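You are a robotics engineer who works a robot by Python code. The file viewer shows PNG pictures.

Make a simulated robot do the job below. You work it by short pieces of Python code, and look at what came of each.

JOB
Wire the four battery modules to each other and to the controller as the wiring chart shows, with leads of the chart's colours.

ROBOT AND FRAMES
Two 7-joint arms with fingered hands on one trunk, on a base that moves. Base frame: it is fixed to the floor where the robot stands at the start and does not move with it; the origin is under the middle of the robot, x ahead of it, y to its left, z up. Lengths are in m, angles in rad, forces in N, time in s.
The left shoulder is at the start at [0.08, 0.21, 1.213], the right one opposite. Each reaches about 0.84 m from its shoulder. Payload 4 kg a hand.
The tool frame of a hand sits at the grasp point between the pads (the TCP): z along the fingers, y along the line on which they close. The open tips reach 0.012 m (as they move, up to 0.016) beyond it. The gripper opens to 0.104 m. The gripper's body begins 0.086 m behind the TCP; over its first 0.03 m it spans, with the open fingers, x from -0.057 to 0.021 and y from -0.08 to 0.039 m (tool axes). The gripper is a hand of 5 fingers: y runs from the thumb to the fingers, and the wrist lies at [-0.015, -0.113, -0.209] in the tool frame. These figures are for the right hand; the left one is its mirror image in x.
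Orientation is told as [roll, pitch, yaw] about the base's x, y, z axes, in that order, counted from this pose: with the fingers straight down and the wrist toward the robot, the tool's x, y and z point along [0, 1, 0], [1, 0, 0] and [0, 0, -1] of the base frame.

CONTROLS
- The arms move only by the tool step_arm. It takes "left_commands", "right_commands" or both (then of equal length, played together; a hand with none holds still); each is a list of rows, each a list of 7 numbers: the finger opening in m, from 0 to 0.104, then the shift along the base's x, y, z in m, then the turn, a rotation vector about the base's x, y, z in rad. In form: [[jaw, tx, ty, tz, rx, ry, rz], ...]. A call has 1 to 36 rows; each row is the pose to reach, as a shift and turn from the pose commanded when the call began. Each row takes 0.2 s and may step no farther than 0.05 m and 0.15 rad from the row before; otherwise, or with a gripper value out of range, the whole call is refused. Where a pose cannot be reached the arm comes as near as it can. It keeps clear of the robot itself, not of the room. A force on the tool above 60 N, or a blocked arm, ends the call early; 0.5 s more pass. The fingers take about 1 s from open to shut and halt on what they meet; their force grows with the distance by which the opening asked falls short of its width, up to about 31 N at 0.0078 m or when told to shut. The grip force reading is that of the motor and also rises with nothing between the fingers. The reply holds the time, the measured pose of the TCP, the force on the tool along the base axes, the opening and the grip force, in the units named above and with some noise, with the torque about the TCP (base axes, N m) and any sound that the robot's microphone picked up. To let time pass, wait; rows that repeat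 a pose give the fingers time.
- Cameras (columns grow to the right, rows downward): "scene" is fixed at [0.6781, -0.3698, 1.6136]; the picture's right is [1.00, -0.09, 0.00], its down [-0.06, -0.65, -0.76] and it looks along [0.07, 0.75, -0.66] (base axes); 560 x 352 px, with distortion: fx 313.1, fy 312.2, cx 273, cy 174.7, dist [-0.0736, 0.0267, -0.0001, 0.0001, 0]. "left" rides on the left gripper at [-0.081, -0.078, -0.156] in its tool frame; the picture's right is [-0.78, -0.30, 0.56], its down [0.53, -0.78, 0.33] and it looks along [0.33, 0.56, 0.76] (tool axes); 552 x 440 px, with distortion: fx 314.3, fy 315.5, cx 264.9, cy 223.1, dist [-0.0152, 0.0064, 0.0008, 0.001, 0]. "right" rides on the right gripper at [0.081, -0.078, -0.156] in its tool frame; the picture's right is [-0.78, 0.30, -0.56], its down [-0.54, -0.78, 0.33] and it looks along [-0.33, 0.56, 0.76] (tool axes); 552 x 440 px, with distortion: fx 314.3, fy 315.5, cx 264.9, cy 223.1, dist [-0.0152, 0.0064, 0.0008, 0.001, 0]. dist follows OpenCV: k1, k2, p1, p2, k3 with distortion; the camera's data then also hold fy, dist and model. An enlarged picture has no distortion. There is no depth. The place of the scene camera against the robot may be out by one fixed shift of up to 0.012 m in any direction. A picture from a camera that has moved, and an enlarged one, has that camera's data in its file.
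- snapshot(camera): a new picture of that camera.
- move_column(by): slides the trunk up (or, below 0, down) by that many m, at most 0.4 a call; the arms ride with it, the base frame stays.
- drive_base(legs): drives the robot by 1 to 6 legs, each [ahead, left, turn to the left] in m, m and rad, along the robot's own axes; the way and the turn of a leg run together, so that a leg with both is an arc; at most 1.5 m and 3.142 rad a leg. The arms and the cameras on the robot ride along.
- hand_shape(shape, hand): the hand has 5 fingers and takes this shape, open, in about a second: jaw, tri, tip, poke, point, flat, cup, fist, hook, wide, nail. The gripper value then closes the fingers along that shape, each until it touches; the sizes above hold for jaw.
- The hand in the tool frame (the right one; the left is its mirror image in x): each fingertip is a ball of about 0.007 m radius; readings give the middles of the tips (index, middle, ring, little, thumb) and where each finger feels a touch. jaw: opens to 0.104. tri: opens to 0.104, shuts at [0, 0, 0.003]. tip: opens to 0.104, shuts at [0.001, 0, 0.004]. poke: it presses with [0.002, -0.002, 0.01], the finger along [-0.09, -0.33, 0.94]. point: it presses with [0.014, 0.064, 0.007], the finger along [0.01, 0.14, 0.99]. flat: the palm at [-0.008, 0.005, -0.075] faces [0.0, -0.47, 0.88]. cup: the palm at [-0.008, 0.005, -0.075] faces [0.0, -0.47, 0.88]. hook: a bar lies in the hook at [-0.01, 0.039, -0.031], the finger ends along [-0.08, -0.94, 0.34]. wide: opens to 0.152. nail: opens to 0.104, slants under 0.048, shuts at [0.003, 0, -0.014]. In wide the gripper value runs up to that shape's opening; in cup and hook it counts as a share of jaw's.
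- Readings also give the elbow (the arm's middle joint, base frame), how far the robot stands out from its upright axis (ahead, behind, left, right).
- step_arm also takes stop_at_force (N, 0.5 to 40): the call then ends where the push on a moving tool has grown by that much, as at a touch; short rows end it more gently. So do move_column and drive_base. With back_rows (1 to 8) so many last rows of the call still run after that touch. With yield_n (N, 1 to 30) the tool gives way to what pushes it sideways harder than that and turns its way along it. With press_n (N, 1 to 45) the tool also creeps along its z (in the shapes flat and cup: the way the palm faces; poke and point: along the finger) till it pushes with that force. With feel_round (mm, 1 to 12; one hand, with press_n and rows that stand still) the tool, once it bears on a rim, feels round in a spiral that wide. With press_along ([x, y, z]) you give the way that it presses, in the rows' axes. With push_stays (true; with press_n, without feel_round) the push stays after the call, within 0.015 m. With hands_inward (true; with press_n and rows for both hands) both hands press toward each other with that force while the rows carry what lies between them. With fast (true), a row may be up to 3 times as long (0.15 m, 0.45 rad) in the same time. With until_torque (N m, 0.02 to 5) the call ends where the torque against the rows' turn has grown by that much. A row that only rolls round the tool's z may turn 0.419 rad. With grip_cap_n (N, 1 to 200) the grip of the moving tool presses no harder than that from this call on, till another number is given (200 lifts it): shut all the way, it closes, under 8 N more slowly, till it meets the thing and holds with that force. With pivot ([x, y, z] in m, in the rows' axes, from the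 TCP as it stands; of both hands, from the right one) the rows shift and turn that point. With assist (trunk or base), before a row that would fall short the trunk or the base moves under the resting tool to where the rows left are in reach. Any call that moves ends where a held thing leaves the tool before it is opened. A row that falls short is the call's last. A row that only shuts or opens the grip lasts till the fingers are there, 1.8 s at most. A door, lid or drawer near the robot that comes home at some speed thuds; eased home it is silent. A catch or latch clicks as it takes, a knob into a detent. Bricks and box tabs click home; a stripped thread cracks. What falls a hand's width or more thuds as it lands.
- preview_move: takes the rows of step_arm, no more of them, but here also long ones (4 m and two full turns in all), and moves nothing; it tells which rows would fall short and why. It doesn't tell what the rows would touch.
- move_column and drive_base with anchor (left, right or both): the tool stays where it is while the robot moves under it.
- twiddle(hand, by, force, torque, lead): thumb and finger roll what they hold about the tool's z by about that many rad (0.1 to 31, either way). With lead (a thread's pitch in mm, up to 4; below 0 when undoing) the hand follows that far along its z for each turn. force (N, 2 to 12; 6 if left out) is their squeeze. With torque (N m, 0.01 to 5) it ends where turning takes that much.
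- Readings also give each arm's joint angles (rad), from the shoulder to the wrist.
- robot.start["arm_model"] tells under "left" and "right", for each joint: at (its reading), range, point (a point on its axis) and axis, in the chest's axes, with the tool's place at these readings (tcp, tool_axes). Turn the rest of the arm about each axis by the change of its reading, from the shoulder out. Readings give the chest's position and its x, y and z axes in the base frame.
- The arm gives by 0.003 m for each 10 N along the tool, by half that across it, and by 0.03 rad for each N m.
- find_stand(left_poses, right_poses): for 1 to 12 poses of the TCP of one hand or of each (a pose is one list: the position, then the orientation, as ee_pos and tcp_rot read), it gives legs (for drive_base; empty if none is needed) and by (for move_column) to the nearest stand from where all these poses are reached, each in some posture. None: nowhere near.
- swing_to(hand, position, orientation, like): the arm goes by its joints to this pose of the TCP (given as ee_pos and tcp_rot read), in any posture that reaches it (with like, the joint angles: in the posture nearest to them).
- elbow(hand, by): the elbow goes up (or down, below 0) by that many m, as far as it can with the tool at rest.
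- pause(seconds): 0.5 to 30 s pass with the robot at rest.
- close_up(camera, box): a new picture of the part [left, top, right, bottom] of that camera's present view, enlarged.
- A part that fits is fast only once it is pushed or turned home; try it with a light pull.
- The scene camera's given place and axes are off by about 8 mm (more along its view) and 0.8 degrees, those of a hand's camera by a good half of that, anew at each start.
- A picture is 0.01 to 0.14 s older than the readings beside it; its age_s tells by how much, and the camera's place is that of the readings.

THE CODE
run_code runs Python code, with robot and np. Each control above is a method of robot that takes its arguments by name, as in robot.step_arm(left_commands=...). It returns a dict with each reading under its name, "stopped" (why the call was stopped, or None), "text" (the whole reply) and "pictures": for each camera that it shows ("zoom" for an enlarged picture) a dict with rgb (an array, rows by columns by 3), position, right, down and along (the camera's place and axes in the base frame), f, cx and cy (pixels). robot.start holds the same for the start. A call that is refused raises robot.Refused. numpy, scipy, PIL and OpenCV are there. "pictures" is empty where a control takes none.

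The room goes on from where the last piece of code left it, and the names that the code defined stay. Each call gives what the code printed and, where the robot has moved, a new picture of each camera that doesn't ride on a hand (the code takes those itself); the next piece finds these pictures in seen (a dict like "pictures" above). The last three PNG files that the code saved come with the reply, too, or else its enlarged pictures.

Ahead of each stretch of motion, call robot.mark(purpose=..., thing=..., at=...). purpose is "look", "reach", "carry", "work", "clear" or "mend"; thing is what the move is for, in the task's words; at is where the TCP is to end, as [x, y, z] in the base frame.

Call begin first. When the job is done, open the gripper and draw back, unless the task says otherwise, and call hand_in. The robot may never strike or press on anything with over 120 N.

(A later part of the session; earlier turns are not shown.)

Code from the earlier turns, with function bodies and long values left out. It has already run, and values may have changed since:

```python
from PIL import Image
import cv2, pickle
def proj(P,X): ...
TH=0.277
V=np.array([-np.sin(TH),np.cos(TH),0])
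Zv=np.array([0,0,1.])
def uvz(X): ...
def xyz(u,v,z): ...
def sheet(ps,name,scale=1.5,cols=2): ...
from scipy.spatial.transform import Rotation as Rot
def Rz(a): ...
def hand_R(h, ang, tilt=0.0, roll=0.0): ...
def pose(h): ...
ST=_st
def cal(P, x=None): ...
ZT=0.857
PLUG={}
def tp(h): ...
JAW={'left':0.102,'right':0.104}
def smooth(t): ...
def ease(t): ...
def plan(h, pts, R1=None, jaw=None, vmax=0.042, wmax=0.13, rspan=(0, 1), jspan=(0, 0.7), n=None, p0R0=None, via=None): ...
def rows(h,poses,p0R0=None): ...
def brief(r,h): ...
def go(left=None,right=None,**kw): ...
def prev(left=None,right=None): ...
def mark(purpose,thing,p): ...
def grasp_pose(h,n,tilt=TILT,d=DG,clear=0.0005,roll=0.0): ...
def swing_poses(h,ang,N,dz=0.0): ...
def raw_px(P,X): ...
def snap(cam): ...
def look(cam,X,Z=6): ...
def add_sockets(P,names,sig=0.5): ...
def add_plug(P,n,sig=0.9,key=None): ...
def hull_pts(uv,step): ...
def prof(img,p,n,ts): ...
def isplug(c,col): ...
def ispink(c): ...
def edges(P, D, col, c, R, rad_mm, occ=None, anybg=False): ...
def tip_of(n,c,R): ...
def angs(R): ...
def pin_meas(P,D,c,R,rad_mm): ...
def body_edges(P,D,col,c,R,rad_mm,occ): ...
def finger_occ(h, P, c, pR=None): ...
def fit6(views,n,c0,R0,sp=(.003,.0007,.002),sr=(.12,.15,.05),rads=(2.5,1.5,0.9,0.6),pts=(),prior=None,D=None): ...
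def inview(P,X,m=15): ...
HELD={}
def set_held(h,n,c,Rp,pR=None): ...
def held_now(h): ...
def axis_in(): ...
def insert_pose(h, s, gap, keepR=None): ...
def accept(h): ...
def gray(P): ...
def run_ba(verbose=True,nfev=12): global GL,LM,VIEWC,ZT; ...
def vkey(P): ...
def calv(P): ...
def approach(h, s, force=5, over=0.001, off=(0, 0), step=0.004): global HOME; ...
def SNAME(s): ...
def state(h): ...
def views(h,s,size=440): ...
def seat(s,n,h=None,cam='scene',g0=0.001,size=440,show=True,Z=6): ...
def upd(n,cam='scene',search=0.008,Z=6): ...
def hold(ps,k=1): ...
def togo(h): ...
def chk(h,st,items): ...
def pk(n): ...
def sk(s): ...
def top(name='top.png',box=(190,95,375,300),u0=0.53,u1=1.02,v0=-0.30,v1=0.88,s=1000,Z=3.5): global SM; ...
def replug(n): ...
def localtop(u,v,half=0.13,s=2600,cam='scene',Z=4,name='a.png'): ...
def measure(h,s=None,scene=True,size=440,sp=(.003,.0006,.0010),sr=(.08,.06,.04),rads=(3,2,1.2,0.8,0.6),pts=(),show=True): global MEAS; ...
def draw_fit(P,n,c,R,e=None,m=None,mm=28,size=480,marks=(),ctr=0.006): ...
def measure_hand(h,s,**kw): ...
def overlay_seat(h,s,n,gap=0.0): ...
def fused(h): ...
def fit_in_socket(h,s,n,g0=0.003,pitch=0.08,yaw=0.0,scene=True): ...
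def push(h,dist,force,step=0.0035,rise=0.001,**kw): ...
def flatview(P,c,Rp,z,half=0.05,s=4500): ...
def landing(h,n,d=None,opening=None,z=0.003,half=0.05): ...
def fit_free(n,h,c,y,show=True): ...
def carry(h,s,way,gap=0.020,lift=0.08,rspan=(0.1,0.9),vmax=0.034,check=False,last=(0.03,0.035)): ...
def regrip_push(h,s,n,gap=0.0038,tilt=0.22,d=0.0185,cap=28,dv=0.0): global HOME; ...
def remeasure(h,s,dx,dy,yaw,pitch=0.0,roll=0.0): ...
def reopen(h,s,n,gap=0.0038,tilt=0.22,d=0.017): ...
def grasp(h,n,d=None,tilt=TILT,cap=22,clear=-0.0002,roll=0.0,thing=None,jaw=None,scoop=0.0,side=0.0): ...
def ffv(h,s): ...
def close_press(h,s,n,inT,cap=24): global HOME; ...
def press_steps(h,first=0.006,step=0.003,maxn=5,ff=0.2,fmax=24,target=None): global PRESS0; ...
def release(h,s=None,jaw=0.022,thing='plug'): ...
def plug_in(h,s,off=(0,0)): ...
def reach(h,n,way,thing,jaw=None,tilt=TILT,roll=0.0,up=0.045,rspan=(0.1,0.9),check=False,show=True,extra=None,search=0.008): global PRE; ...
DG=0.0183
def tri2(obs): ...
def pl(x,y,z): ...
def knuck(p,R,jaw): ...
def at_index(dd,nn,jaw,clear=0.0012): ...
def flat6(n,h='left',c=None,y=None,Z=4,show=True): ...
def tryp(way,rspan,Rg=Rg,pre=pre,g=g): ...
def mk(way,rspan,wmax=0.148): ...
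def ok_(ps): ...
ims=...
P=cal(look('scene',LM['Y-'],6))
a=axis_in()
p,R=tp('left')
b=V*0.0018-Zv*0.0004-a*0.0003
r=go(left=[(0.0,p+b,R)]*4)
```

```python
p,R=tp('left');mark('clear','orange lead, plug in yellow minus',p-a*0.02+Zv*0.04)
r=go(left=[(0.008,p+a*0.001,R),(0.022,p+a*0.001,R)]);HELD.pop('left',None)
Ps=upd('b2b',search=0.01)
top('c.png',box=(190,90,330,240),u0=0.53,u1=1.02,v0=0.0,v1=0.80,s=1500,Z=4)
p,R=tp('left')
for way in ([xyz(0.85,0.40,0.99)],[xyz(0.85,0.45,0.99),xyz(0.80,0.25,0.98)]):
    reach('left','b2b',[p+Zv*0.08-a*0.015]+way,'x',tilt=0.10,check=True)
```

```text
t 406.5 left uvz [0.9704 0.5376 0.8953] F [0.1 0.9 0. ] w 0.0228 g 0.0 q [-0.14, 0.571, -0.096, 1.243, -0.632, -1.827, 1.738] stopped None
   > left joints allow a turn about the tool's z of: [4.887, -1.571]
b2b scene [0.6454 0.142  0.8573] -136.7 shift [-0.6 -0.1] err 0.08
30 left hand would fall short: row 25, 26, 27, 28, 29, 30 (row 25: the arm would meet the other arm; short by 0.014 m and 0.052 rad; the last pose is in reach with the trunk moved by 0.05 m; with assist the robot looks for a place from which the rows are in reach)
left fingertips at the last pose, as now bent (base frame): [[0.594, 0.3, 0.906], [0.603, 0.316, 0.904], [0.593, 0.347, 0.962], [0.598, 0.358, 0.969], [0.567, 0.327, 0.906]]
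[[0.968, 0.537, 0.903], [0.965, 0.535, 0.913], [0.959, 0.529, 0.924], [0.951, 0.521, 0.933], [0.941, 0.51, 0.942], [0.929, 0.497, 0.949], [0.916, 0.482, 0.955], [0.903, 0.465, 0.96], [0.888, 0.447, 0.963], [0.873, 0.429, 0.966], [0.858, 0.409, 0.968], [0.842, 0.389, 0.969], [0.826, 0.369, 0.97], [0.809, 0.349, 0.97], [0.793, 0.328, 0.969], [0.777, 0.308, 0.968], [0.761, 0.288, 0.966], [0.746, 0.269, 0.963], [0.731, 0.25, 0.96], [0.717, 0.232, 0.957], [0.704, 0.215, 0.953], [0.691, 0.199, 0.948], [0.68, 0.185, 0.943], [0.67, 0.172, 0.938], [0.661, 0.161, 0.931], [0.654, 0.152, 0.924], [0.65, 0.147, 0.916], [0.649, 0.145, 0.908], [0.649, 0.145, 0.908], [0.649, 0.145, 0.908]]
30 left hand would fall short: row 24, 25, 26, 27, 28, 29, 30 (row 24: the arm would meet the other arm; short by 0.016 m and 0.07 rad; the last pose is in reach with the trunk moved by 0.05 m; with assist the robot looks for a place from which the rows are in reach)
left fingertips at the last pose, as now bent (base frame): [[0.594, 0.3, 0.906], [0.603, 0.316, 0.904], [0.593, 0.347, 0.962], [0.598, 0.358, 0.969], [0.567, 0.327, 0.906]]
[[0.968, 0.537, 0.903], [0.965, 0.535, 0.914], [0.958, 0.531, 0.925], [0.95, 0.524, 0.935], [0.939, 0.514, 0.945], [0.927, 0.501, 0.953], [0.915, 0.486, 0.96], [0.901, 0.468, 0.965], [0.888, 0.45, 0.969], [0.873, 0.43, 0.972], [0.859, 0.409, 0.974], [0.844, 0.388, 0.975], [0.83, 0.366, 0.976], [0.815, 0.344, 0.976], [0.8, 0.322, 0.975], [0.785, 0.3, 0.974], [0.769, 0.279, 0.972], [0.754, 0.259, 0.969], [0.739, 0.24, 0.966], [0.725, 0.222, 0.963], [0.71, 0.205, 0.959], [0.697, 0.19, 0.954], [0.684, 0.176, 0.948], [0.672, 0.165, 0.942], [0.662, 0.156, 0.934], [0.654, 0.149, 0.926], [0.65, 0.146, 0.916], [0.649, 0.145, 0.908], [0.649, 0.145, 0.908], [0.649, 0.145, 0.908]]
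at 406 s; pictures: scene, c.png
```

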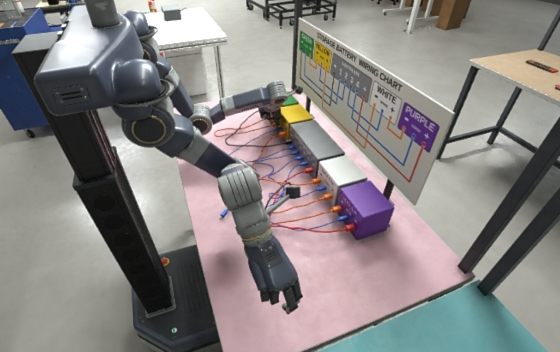

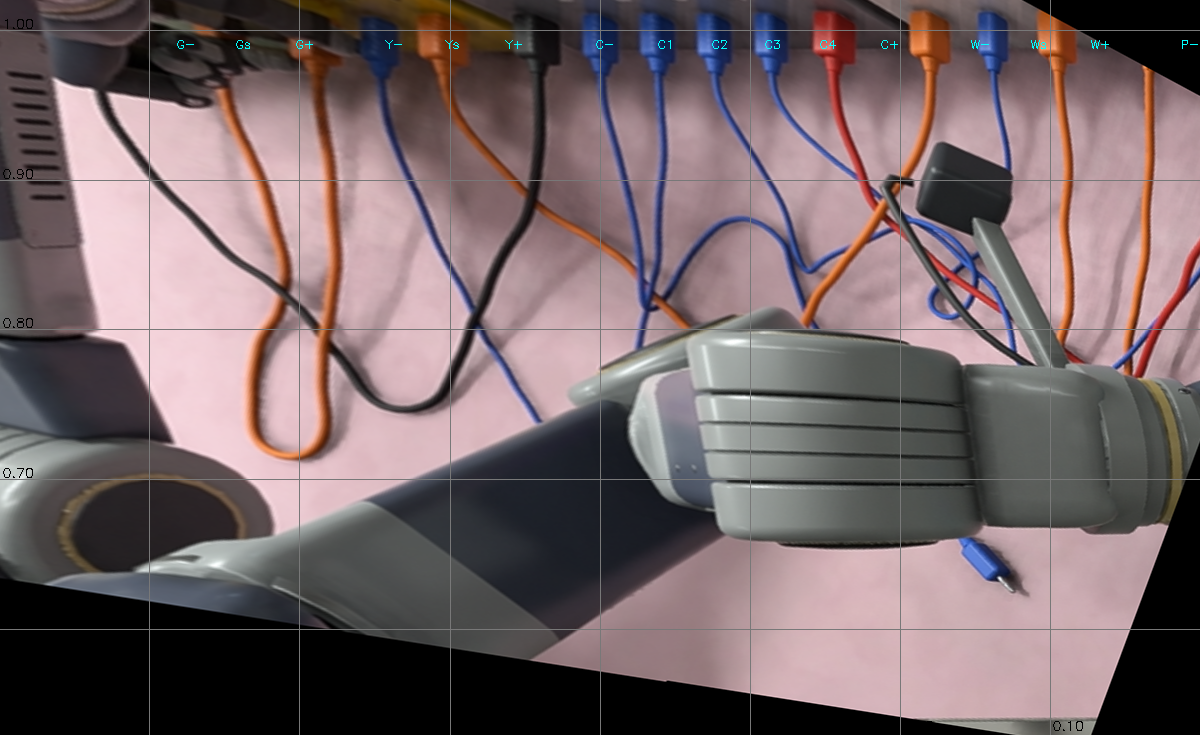

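```python
p,R=tp('left');a=axis_in();pr,Rr=tp('right')
g,Rg=grasp_pose('left','b2b',0.10,DG,0,0);pre=g+Zv*0.04
psl=hold(plan('left',[p+Zv*0.08-a*0.015,xyz(0.85,0.40,0.99),pre+Zv*0.06,pre],Rg,0.026,rspan=(0.1,0.9),wmax=0.145),2)
x0,y0,th=ST['robot x, y, heading'];sh=np.r_[x0,y0,0]+Rz(th)@[0.08,-0.21,0]
def swing_r(ang,N,n):
    out=[]
    for k in range(1,N+1):
        t=ease(min(1,k/n))*ang;out.append((JAW['right'],sh+Rz(t)@(pr-sh),Rz(t)@Rr))
    return out
for ang in (-0.3,-0.5,-0.7):
    L=psl+[(0.026,g,Rg)];psr=swing_r(ang,len(L),18)
    print(ang,uvz(psr[-1][1]),robot.preview_move(left_commands=rows('left',L),right_commands=rows('right',psr))['text'][:300])
```

```text
-0.3 [ 0.5772 -0.2822  1.0098] every row is in reach
left fingertips at the last pose, as now bent (base frame): [[0.594, 0.3, 0.861], [0.603, 0.316, 0.859], [0.593, 0.347, 0.917], [0.598, 0.358, 0.924], [0.567, 0.327, 0.861]]
right fingertips at the last pose, as now bent (base frame): [[0.648, -0.141, 1.005], [0.631, -0.145, 1.
-0.5 [ 0.502  -0.288   1.0098] every row is in reach
left fingertips at the last pose, as now bent (base frame): [[0.594, 0.3, 0.861], [0.603, 0.316, 0.859], [0.593, 0.347, 0.917], [0.598, 0.358, 0.924], [0.567, 0.327, 0.861]]
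right fingertips at the last pose, as now bent (base frame): [[0.571, -0.17, 1.005], [0.554, -0.17, 1.00
-0.7 [ 0.4271 -0.2788  1.0098] every row is in reach
left fingertips at the last pose, as now bent (base frame): [[0.594, 0.3, 0.861], [0.603, 0.316, 0.859], [0.593, 0.347, 0.917], [0.598, 0.358, 0.924], [0.567, 0.327, 0.861]]
right fingertips at the last pose, as now bent (base frame): [[0.49, -0.183, 1.005], [0.473, -0.179, 1.0
at 406 s; pictures: scene
```

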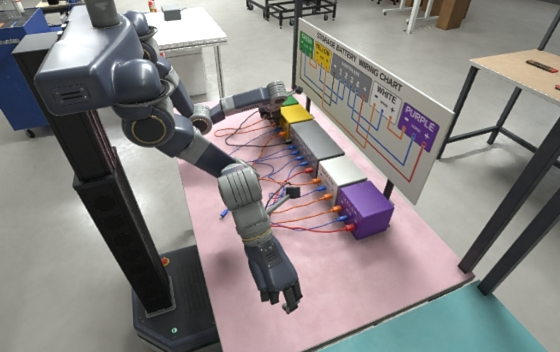

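```python
psr=swing_r(-0.6,len(psl),18)
txt=robot.preview_move(left_commands=rows('left',psl),right_commands=rows('right',psr))['text'];print(txt[:60])
if txt.startswith('every row'):
    mark('reach','blue lead, plug for green sense',pre)
    r=go(left=psl,right=psr);print(uvz(np.array(r['left_elbow'])),uvz(np.array(r['right_elbow'])))
    P=upd('b2b','left',search=0.008,Z=3.5)
    sheet([draw_fit(P,'b2b',PLUG['b2b'][0],Rz(PLUG['b2b'][1]),size=440,mm=45),seat('Y-','o1a',show=False)],'a.png',1,2)
    top('c.png',box=(190,90,330,240),u0=0.53,u1=1.02,v0=0.0,v1=0.80,s=1500,Z=4)
```

```text
every row is in reach
left fingertips at the last pose, as n
t 413.2 left uvz [0.648  0.1447 0.903 ] F [0.3 0.4 0.1] w 0.0254 g 0.1 q [-0.597, 0.091, -0.677, 1.911, -0.148, -1.368, 0.49] stopped None
   > left joints allow a turn about the tool's z of: [3.142, -1.047]
   > right joints allow a turn about the tool's z of: [3.316, -0.873]
t 413.2 right uvz [ 0.4658 -0.2867  1.0094] F [-0.5 -0.1  0.1] w 0.0479 g 0.1 q [0.609, 0.756, 1.306, 2.098, -0.628, -1.52, -0.368] stopped None
   > left joints allow a turn about the tool's z of: [3.142, -1.047]
   > right joints allow a turn about the tool's z of: [3.316, -0.873]
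[0.525  0.51   0.9769] [ 0.6853 -0.0129  1.0514]
b2b left [0.6451 0.1426 0.8573] -137.3 shift [-0.3  0.6] err 0.03
Y- gap mm -0.5 side [0.1 0.1] [0.6 0.4 0. ] 0.29 [[53, 11, 0, False]] [0.4 0.7 0.6]
at 413 s; pictures: scene, a.png, c.png
```

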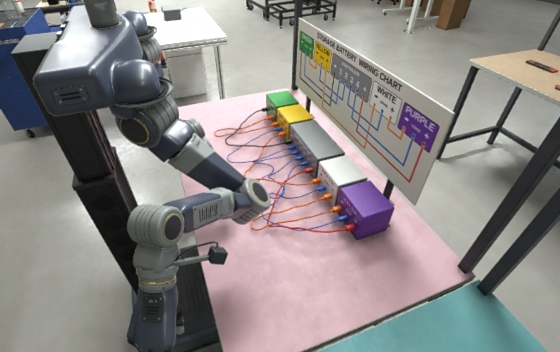

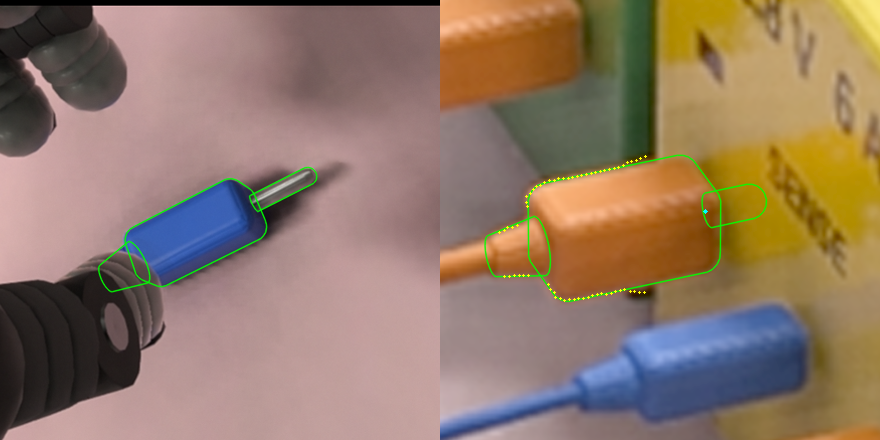

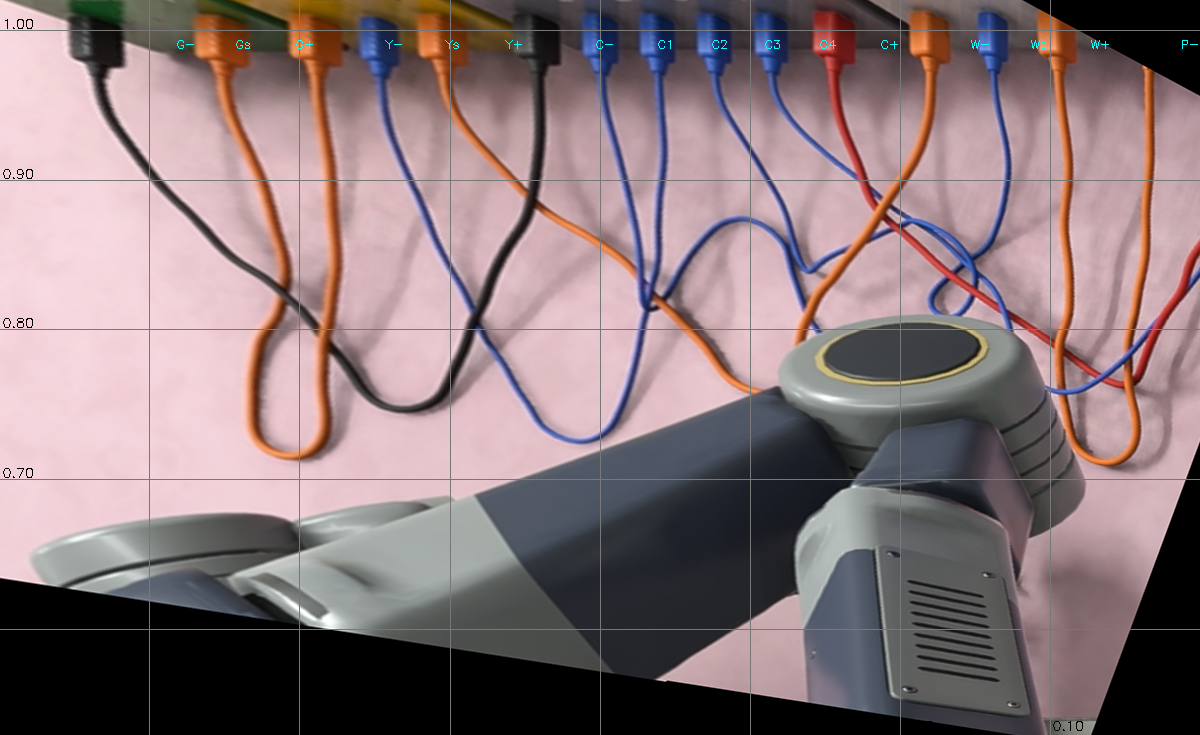

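```python
P=cal(look('scene',xyz(0.82,0.33,ZT+0.01),6));im=cv2.resize(P['rgb'],None,fx=2.2,fy=2.2,interpolation=cv2.INTER_CUBIC)
Image.fromarray(im).save('a.png')
sheet([snap('left'),snap('right')],'b.png',1.3,2)
```

```text
at 413 s; pictures: a.png, b.png
```

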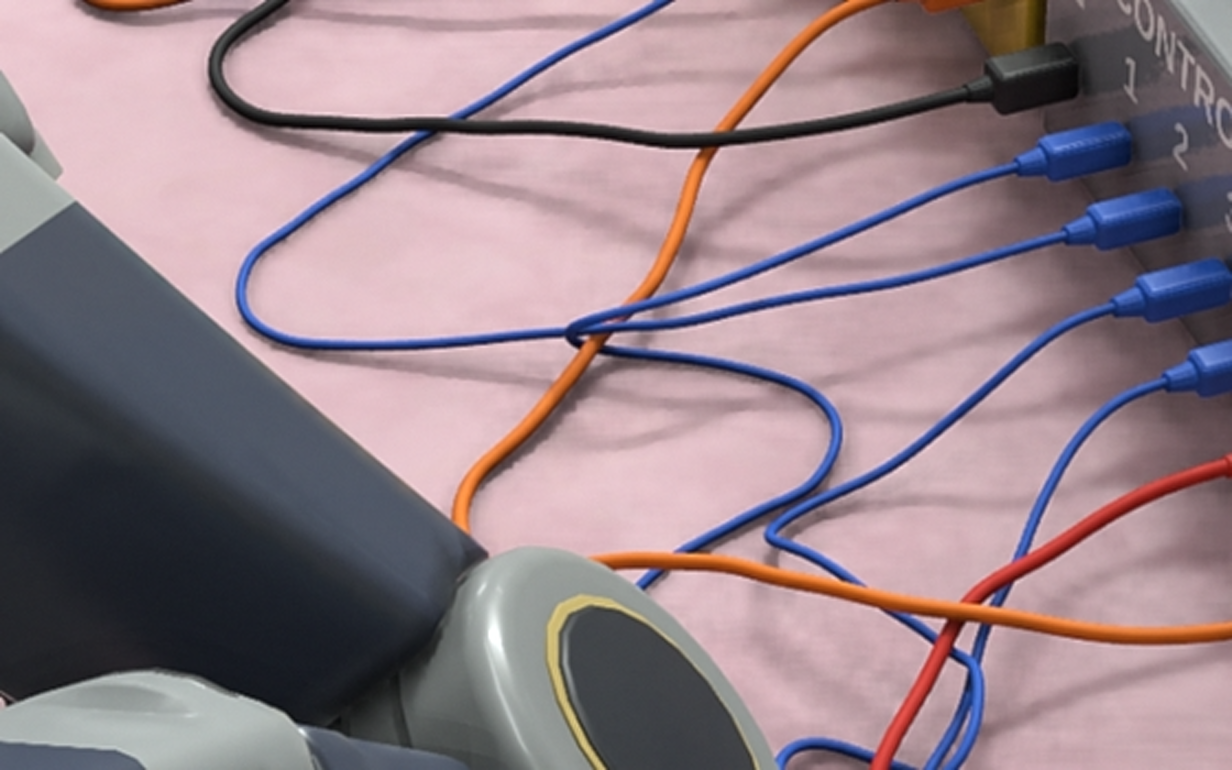

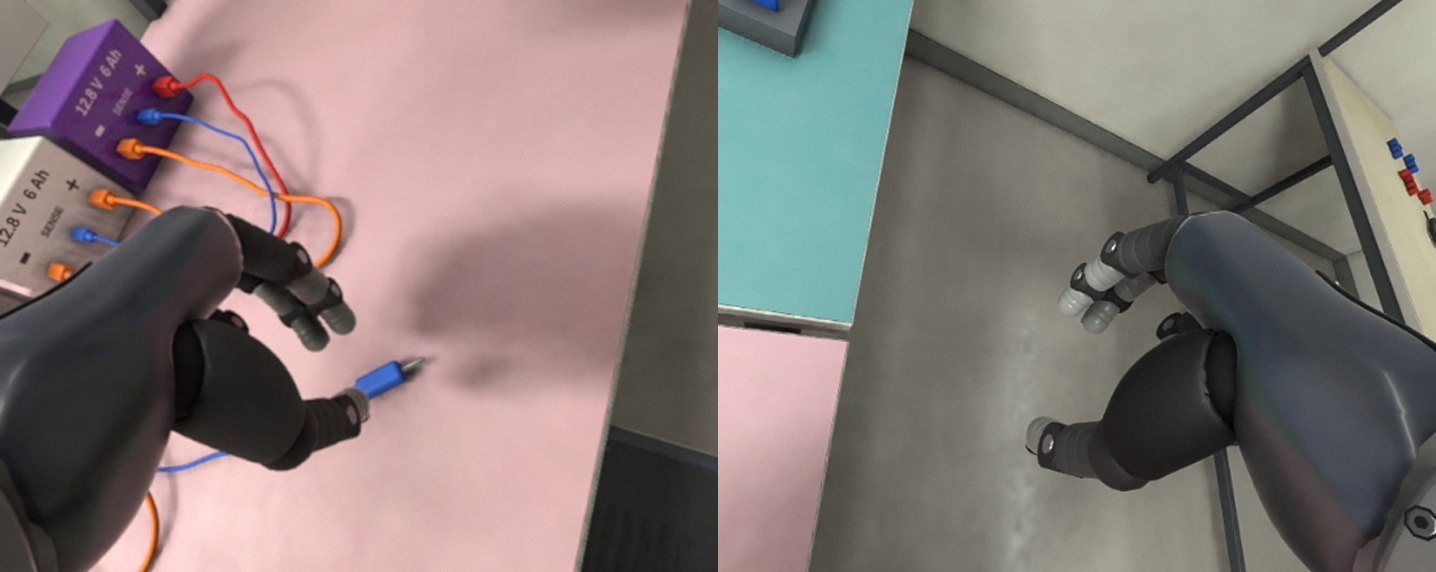

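```python
r=grasp('left','b2b',d=0.0174,tilt=0.10,clear=-0.0005,thing='blue lead, plug for green sense')
print(ST['left_fingertips'],uvz(np.array(r['left_elbow'])))
measure('left',scene=False)
p,R=tp('left')
for uu,hd in ((0.645,-137),(0.645,-155),(0.665,-137),(0.665,-155),(0.62,-160)):
    e_=xyz(uu+0.01,0.555,0.888)
    ps=plan('left',[p+Zv*0.025,xyz(uu-0.02,0.22,0.888),xyz(uu-0.01,0.40,0.886),e_],hand_R('left',np.radians(hd),0.10),0.0,vmax=0.028)
    print(uu,hd,len(ps),robot.preview_move(left_commands=rows('left',ps))['text'].split('\n')[0][:250])
```

```text
t 416.0 left uvz [0.6486 0.1455 0.8631] F [-0.2  0.2  0.2] w 0.0053 g 22.1 q [-0.579, 0.012, -0.667, 1.824, -0.182, -1.211, 0.463] stopped None
   > left_touch: [[-0.0081, 0.0043, 0.004], [0.0103, 0.0047, 0.0034], -, -, [0.0009, -0.0084, 0.0037]]
   > left joints allow a turn about the tool's z of: [3.142, -1.222]
held [-0.003  -0.0003  0.0057]
[[-0.0083, 0.0084, 0.0041], [0.0086, 0.0087, 0.0038], [0.0244, -0.0074, -0.0619], [0.0364, -0.0082, -0.0674], [0.0007, -0.0122, 0.0031]] [0.5048 0.5238 0.9738]
in hand [-0.0012 -0.0028  0.0059] moved [-1.8 -2.5 -0.4] angles [-139.8   -0.9   -0. ] dp [-0.4  0.2  0.4] d0 [-0.4  0.2  0.4] rms 0.58 sd [0.9 1.1 2. ] [[58, 8, 4, True]]
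0.645 -137 20 every row is in reach
0.645 -155 20 every row is in reach
0.665 -137 20 every row is in reach
0.665 -155 20 every row is in reach
0.62 -160 20 every row is in reach
at 416 s; pictures: scene, a.png
```

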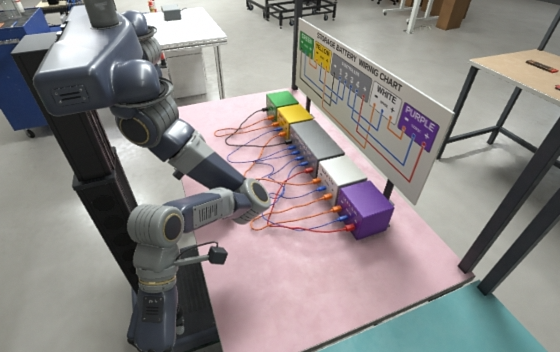

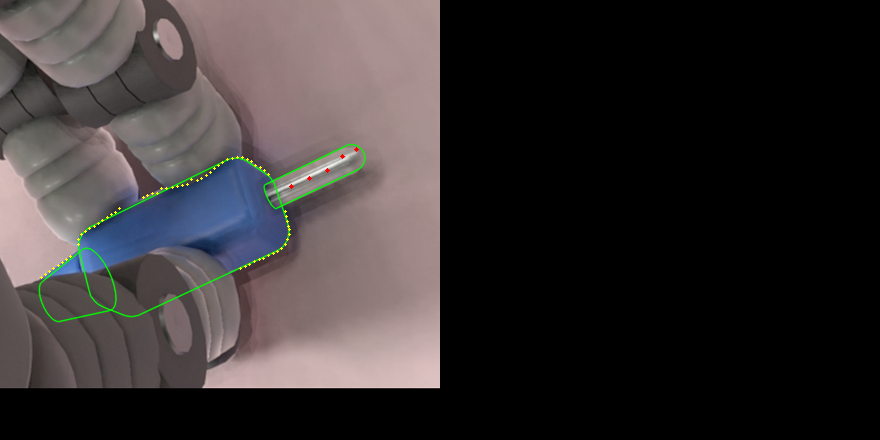

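```python
H=HELD['left'];H['c']=np.array([-0.0018,-0.0020,0.0058]);H['R']=MEAS['pR'][1].T@Rz(TH+np.radians(-139.5))
p,R=tp('left');e_=xyz(0.65,0.55,0.889);R1=hand_R('left',np.radians(-140),0.10)
ps=plan('left',[p+Zv*0.025,xyz(0.615,0.22,0.887),xyz(0.62,0.40,0.885),e_],R1,0.0,vmax=0.026)
# chained preview of the rest, coarse
pi_,Ri=insert_pose('left','Gs',0.02);a=axis_in()
ps2=plan('left',[xyz(0.68,0.58,0.95),xyz(0.82,0.62,0.975),pi_-a*0.03+Zv*0.035,pi_],Ri,0.0,p0R0=(e_,R1),n=14)
print(len(ps),robot.preview_move(left_commands=rows('left',ps+ps2))['text'].split('\n')[0][:300] if len(ps)+14<=36 else 'long')
txt=robot.preview_move(left_commands=rows('left',ps))['text']
if txt.startswith('every row'):
    mark('carry','blue lead, plug to green sense: cord out from under the orange lead',e_)
    r=go(left=ps);print(r['left_fingertips'],uvz(np.array(r['left_elbow'])))
    top('c.png',box=(190,90,330,240),u0=0.53,u1=1.02,v0=0.0,v1=0.80,s=1500,Z=4)
    sheet([snap('left')],'b.png',1.5,1)
```

```text
22 every row is in reach
t 420.9 left uvz [0.6507 0.5497 0.8895] F [ 0.9  0.8 -0.1] w 0.0052 g 22.4 q [-0.623, -0.888, 0.951, 2.136, 1.3, -1.279, -1.079] stopped None
   > left_touch: [[-0.008, 0.0041, 0.0047], [0.0096, 0.005, 0.0031], -, -, [0.0003, -0.0079, 0.0032]]
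   > left joints allow a turn about the tool's z of: [2.269, -1.222]
[[-0.0083, 0.0084, 0.0041], [0.0086, 0.0087, 0.0038], [0.025, -0.0039, -0.0664], [0.0375, -0.0059, -0.0704], [0.0007, -0.0122, 0.0031]] [0.3035 0.6338 1.0906]
at 421 s; pictures: scene, c.png, b.png
```

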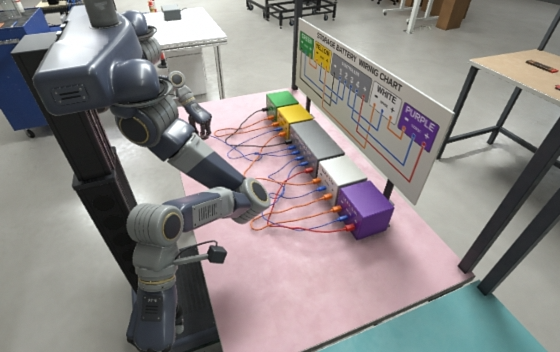

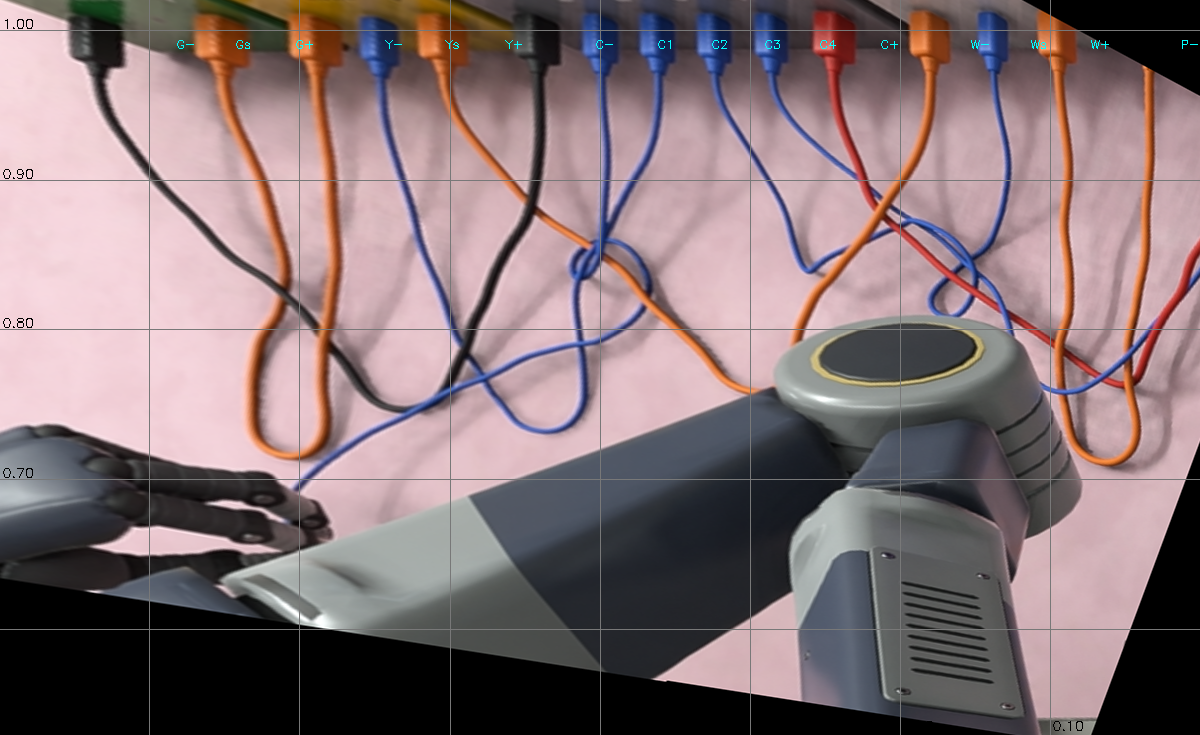

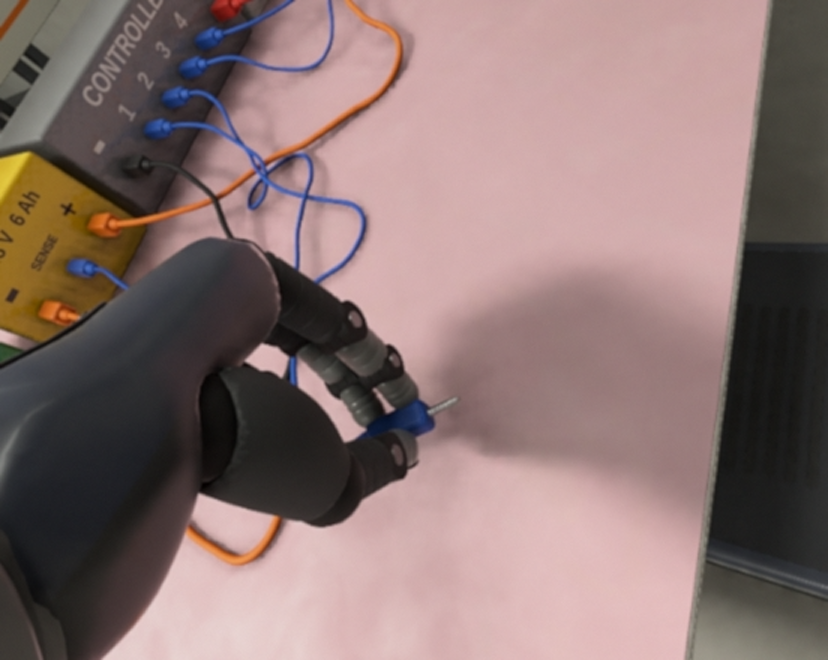

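```python
X=xyz(0.825,0.385,ZT+0.01)
P1=cal(look('scene',X,6));P2=cal(look('left',X,4))
q=proj(P1,X).round().astype(int);c1=P1['rgb'][max(0,q[1]-90):q[1]+90,q[0]-120:q[0]+120]
sheet([cv2.resize(c1,None,fx=3.2,fy=3.2,interpolation=cv2.INTER_CUBIC),cv2.resize(P2['rgb'],None,fx=1.4,fy=1.4,interpolation=cv2.INTER_CUBIC)],'a.png',1,2)
```

```text
at 421 s; pictures: a.png
```

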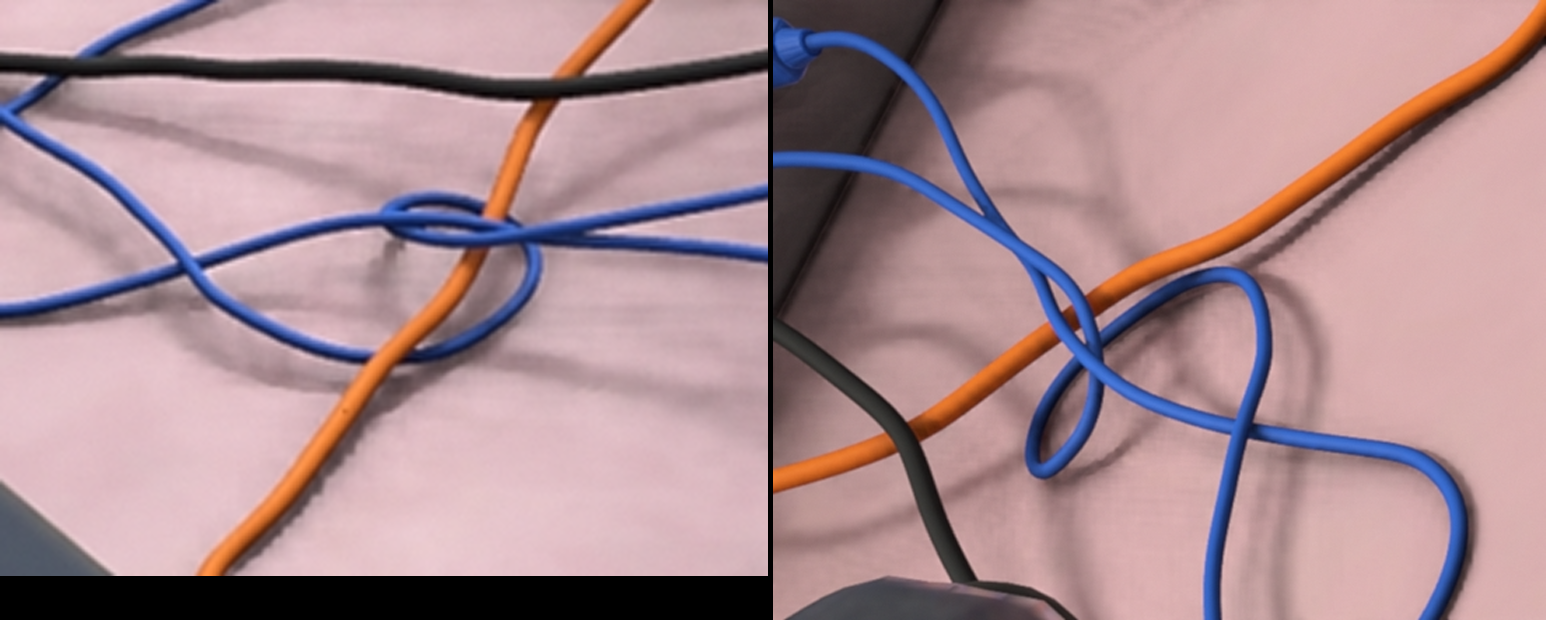

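```python
way=[xyz(0.71,0.49,0.985),xyz(0.80,0.53,0.975),xyz(0.86,0.635,0.955)]
carry('left','Gs',way,lift=0.075,last=(0.03,0.03),rspan=(0.15,0.92),check=True)
r=carry('left','Gs',way,lift=0.075,last=(0.03,0.03),rspan=(0.15,0.92))
print(ST['left_fingertips'])
top('c.png',box=(190,90,330,240),u0=0.53,u1=1.02,v0=0.0,v1=0.80,s=1500,Z=4)
```

```text
32 every row is in reach
left fingertips at the last pose, as now bent (base frame): [[0.729, 0.88, 0.895], [0.713, 0.876, 0.893], [0.696, 0.856, 0.961], [0.685, 0.851, 0.964], [0.727, 0.858, 0.895]]
[[0.651, 0.55, 0.895], [0.651, 0.549, 0.901], [0.653, 0.548, 0.909], [0.655, 0.546, 0.918], [0.659, 0.543, 0.927], [0.665, 0.54, 0.937], [0.674, 0.537, 0.945], [0.685, 0.534, 0.953], [0.698, 0.533, 0.959], [0.712, 0.533, 0.963], [0.727, 0.535, 0.966], [0.742, 0.539, 0.967], [0.757, 0.544, 0.967], [0.772, 0.551, 0.967], [0.787, 0.558, 0.965], [0.801, 0.566, 0.963], [0.815, 0.575, 0.96], [0.828, 0.584, 0.957], [0.84, 0.593, 0.953], [0.852, 0.601, 0.949], [0.864, 0.61, 0.944], [0.875, 0.617, 0.939], [0.886, 0.623, 0.934], [0.896, 0.629, 0.928], [0.905, 0.632, 0.923], [0.914, 0.635, 0.917], [0.921, 0.637, 0.911], [0.927, 0.637, 0.906], [0.932, 0.638, 0.902], [0.936, 0.638, 0.898], [0.936, 0.638, 0.898], [0.936, 0.638, 0.898]]
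t 427.4 left uvz [0.9351 0.6375 0.898 ] F [ 0.7  0.2 -0.2] w 0.0052 g 22.0 q [-0.614, 0.665, 1.035, 1.419, -1.134, -1.426, 1.194] stopped None
   > left_touch: [[-0.0078, 0.0042, 0.0036], [0.0103, 0.0052, 0.0026], -, -, [-0.0004, -0.007, 0.0035]]
   > left joints allow a turn about the tool's z of: [4.712, -1.92]
in hand [-0.001  -0.0024  0.0067] moved [-0.7 -0.4 -1. ] angles [-0.8 -0.6 -1.5] dp [-1.1  1.   0.4] d0 [-0.   0.5  0.2] rms 0.29 sd [0.5 1.  0.7] [[58, 8, 4, True], [29, 16, 4, False]]
tip - socket (uvz, mm) [-22.4  -0.2   0.1]
[[-0.0083, 0.0084, 0.0041], [0.0086, 0.0087, 0.0038], [0.025, -0.0039, -0.0664], [0.0375, -0.0059, -0.0704], [0.0007, -0.0122, 0.0031]]
at 427 s; pictures: scene, a.png, c.png
```

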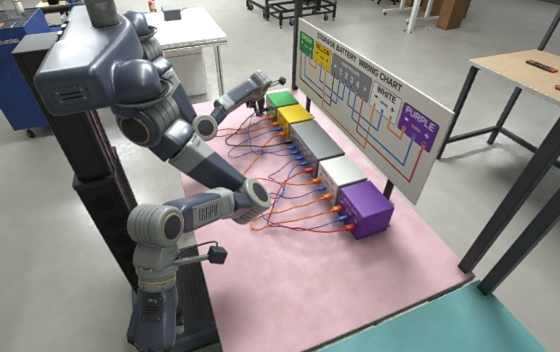

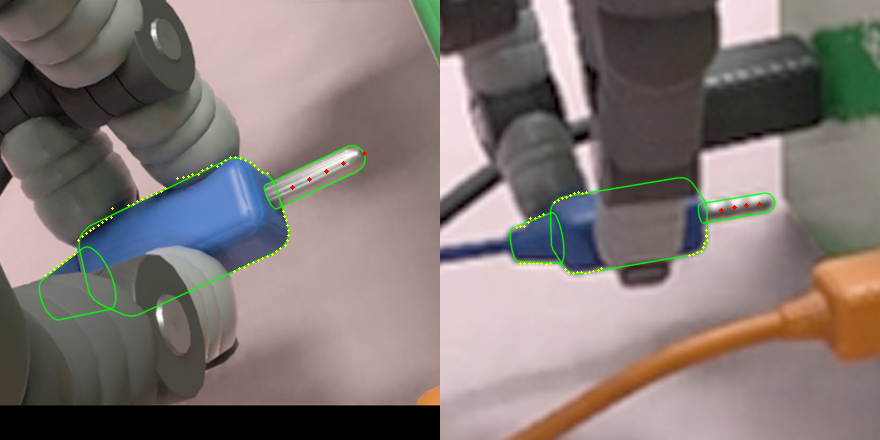

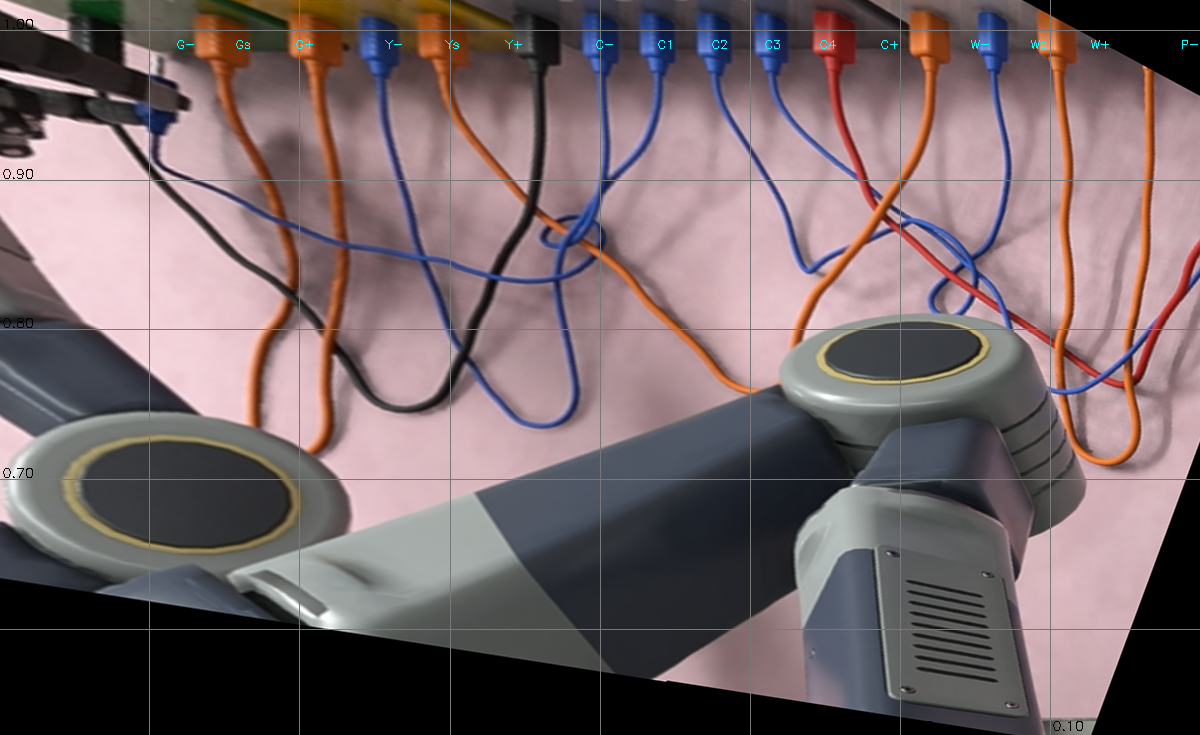

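```python
ok=plug_in('left','Gs',off=(0.0004,0));print(ok)
overlay_seat('left','Gs','b2b')
```

```text
t 429.8 left uvz [0.96   0.639  0.8974] F [-2.5  0.9  0.3] w 0.0038 g 21.8 q [-0.538, 0.735, 0.997, 1.3, -1.175, -1.405, 1.246] stopped stopped in row 9 (left hand): the force on the tool changed by as much as was asked; the commanded pose now lies on the row's line, as far along as the tool got
   > left_touch: [[-0.0085, 0.0023, 0.0038], [0.0082, 0.0056, 0.0037], -, -, [0.0026, -0.0086, 0.0036]]
   > left joints allow a turn about the tool's z of: [4.363, -1.745]
   > stopped in row 9 (left hand): the force on the tool changed by as much as was asked; the commanded pose now lies on the row's line, as far along as the tool got
   to home (uvz, mm) [10.9 -1.   0.7]
pin not in
None
at 430 s; pictures: scene, a.png
```

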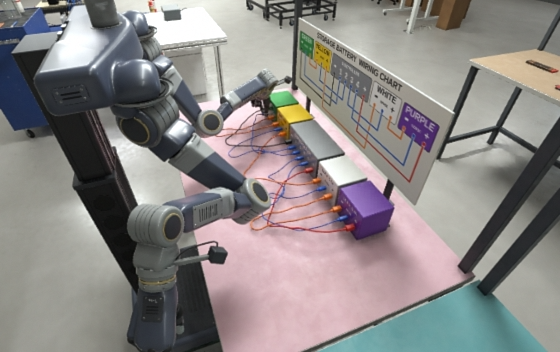

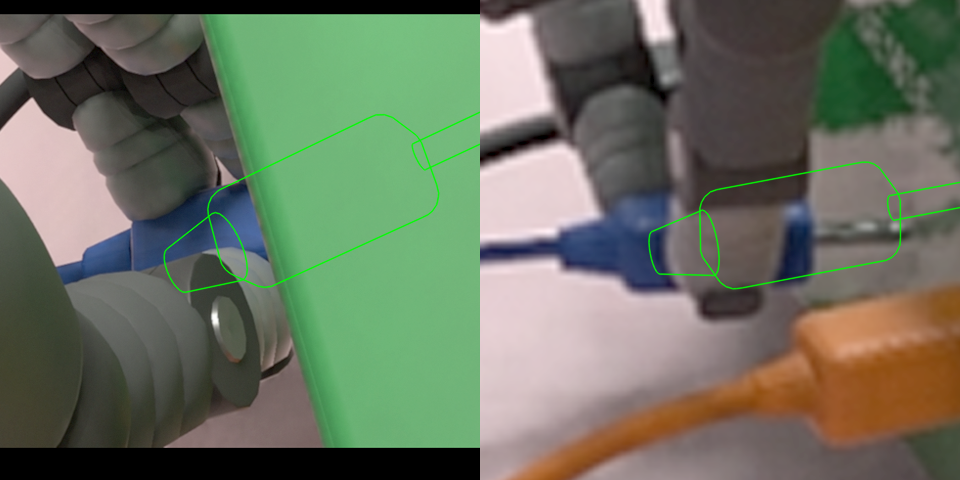

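```python
print(ST['left_fingertips'],ST['left_torque'])
c,Rp=held_now('left')
P=cal(look('scene',LM['Gs'],6));q=proj(P,LM['Gs']-axis_in()*0.012).round().astype(int)
im=cv2.resize(P['rgb'][q[1]-35:q[1]+35,q[0]-50:q[0]+50],None,fx=9,fy=9,interpolation=cv2.INTER_CUBIC)
s_=(proj(P,LM['Gs'])-[q[0]-50,q[1]-35]+0.5)*9-0.5;cv2.drawMarker(im,tuple(s_.round().astype(int).tolist()),(0,255,255),cv2.MARKER_CROSS,14,1)
Image.fromarray(im).save('b.png')
remeasure('left','Gs',-0.0025,-0.001,np.radians(-9))
```

```text
[[-0.0096, 0.0063, 0.0036], [0.0071, 0.0098, 0.0025], [0.025, -0.0039, -0.0664], [0.0375, -0.0059, -0.0704], [0.0026, -0.0118, 0.0014]] [-0.04, 0.04, -0.05]
in hand [ 0.0015 -0.0028  0.0062] moved [-0.1  0.4  0.3] angles [-12.8  -0.5  -8.5] dp [ 0.1 -0.   0.3] d0 [ 0.4 -0.4 -0.2] rms 0.28 sd [0.4 1.4 0.8] [[13, 8, 0, False], [26, 17, 4, True]]
tip - socket (uvz, mm) [ 0.6 -6.1 -0.4]
at 430 s; pictures: b.png, a.png
```

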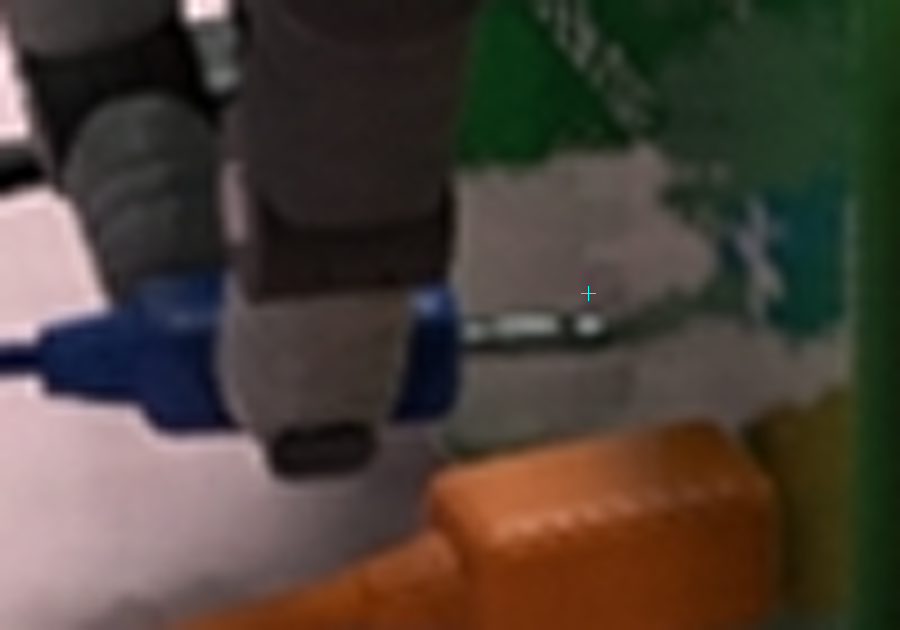

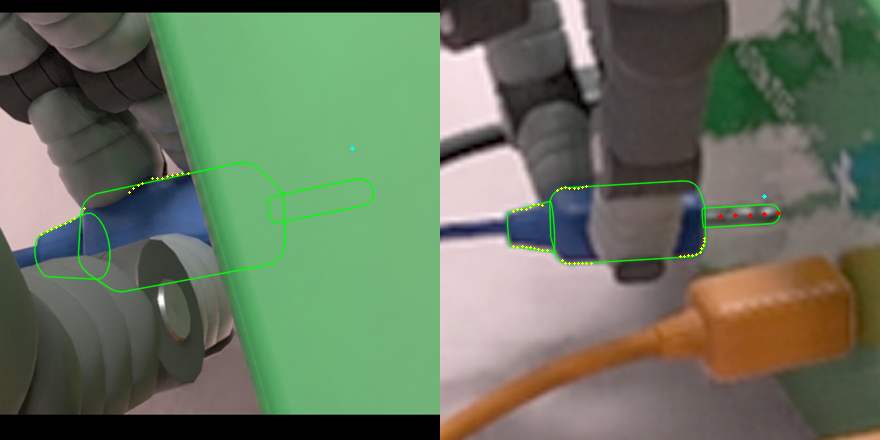

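```python
set_held('left','b2b',MEAS['c'],MEAS['R'],MEAS['pR']);HELD['left']['tilt']=0.10
p,R=tp('left');a=axis_in()
pi_,Ri=insert_pose('left','Gs',0.018,keepR=R);pi_=pi_+V*0.001
print(uvz(pi_),np.degrees(Rot.from_matrix(Ri@R.T).as_rotvec()).round(1))
ps=hold(plan('left',[p-a*0.012,pi_],Ri,0.0,rspan=(0.25,1),n=5),2)
mark('mend','blue lead, plug for green sense',pi_);r=go(left=ps);print(r['left_fingertips'])
measure('left','Gs',sp=(.003,.002,.002),sr=(.12,.1,.15),rads=(4,3,2,1.2,0.8,0.6))
sheet([cal(look('left',LM['Gs']-a*0.028,2.6))],'b.png',1.8,1)
```

```text
[0.9401 0.6397 0.8977] [ 0.1 -0.5 13.1]
t 431.3 left uvz [0.941  0.6408 0.8992] F [-0.3 -0.   0.7] w 0.0043 g 22.1 q [-0.546, 0.756, 1.007, 1.276, -1.257, -1.515, 1.461] stopped None
   > left_touch: [[-0.005, 0.0059, 0.0042], [0.0072, 0.0037, 0.0031], -, -, [-0.0014, -0.0067, 0.0034]]
   > left joints allow a turn about the tool's z of: [4.887, -1.745]
[[-0.005, 0.0095, 0.0053], [0.0085, 0.0076, 0.0023], [0.025, -0.0039, -0.0664], [0.0375, -0.0059, -0.0704], [-0.0015, -0.0115, 0.0026]]
in hand [-0.0016 -0.0042  0.0058] moved [ 3.3 -0.6  0.6] angles [16.1  0.4 -3.1] dp [-0.6 -0.2 -0.3] d0 [ 0.1 -0.6 -0.5] rms 0.74 sd [0.8 1.6 1.3] [[24, 0, 1, True], [26, 12, 0, False]]
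tip - socket (uvz, mm) [-15.4   8.9   2. ]
at 431 s; pictures: scene, a.png, b.png
```

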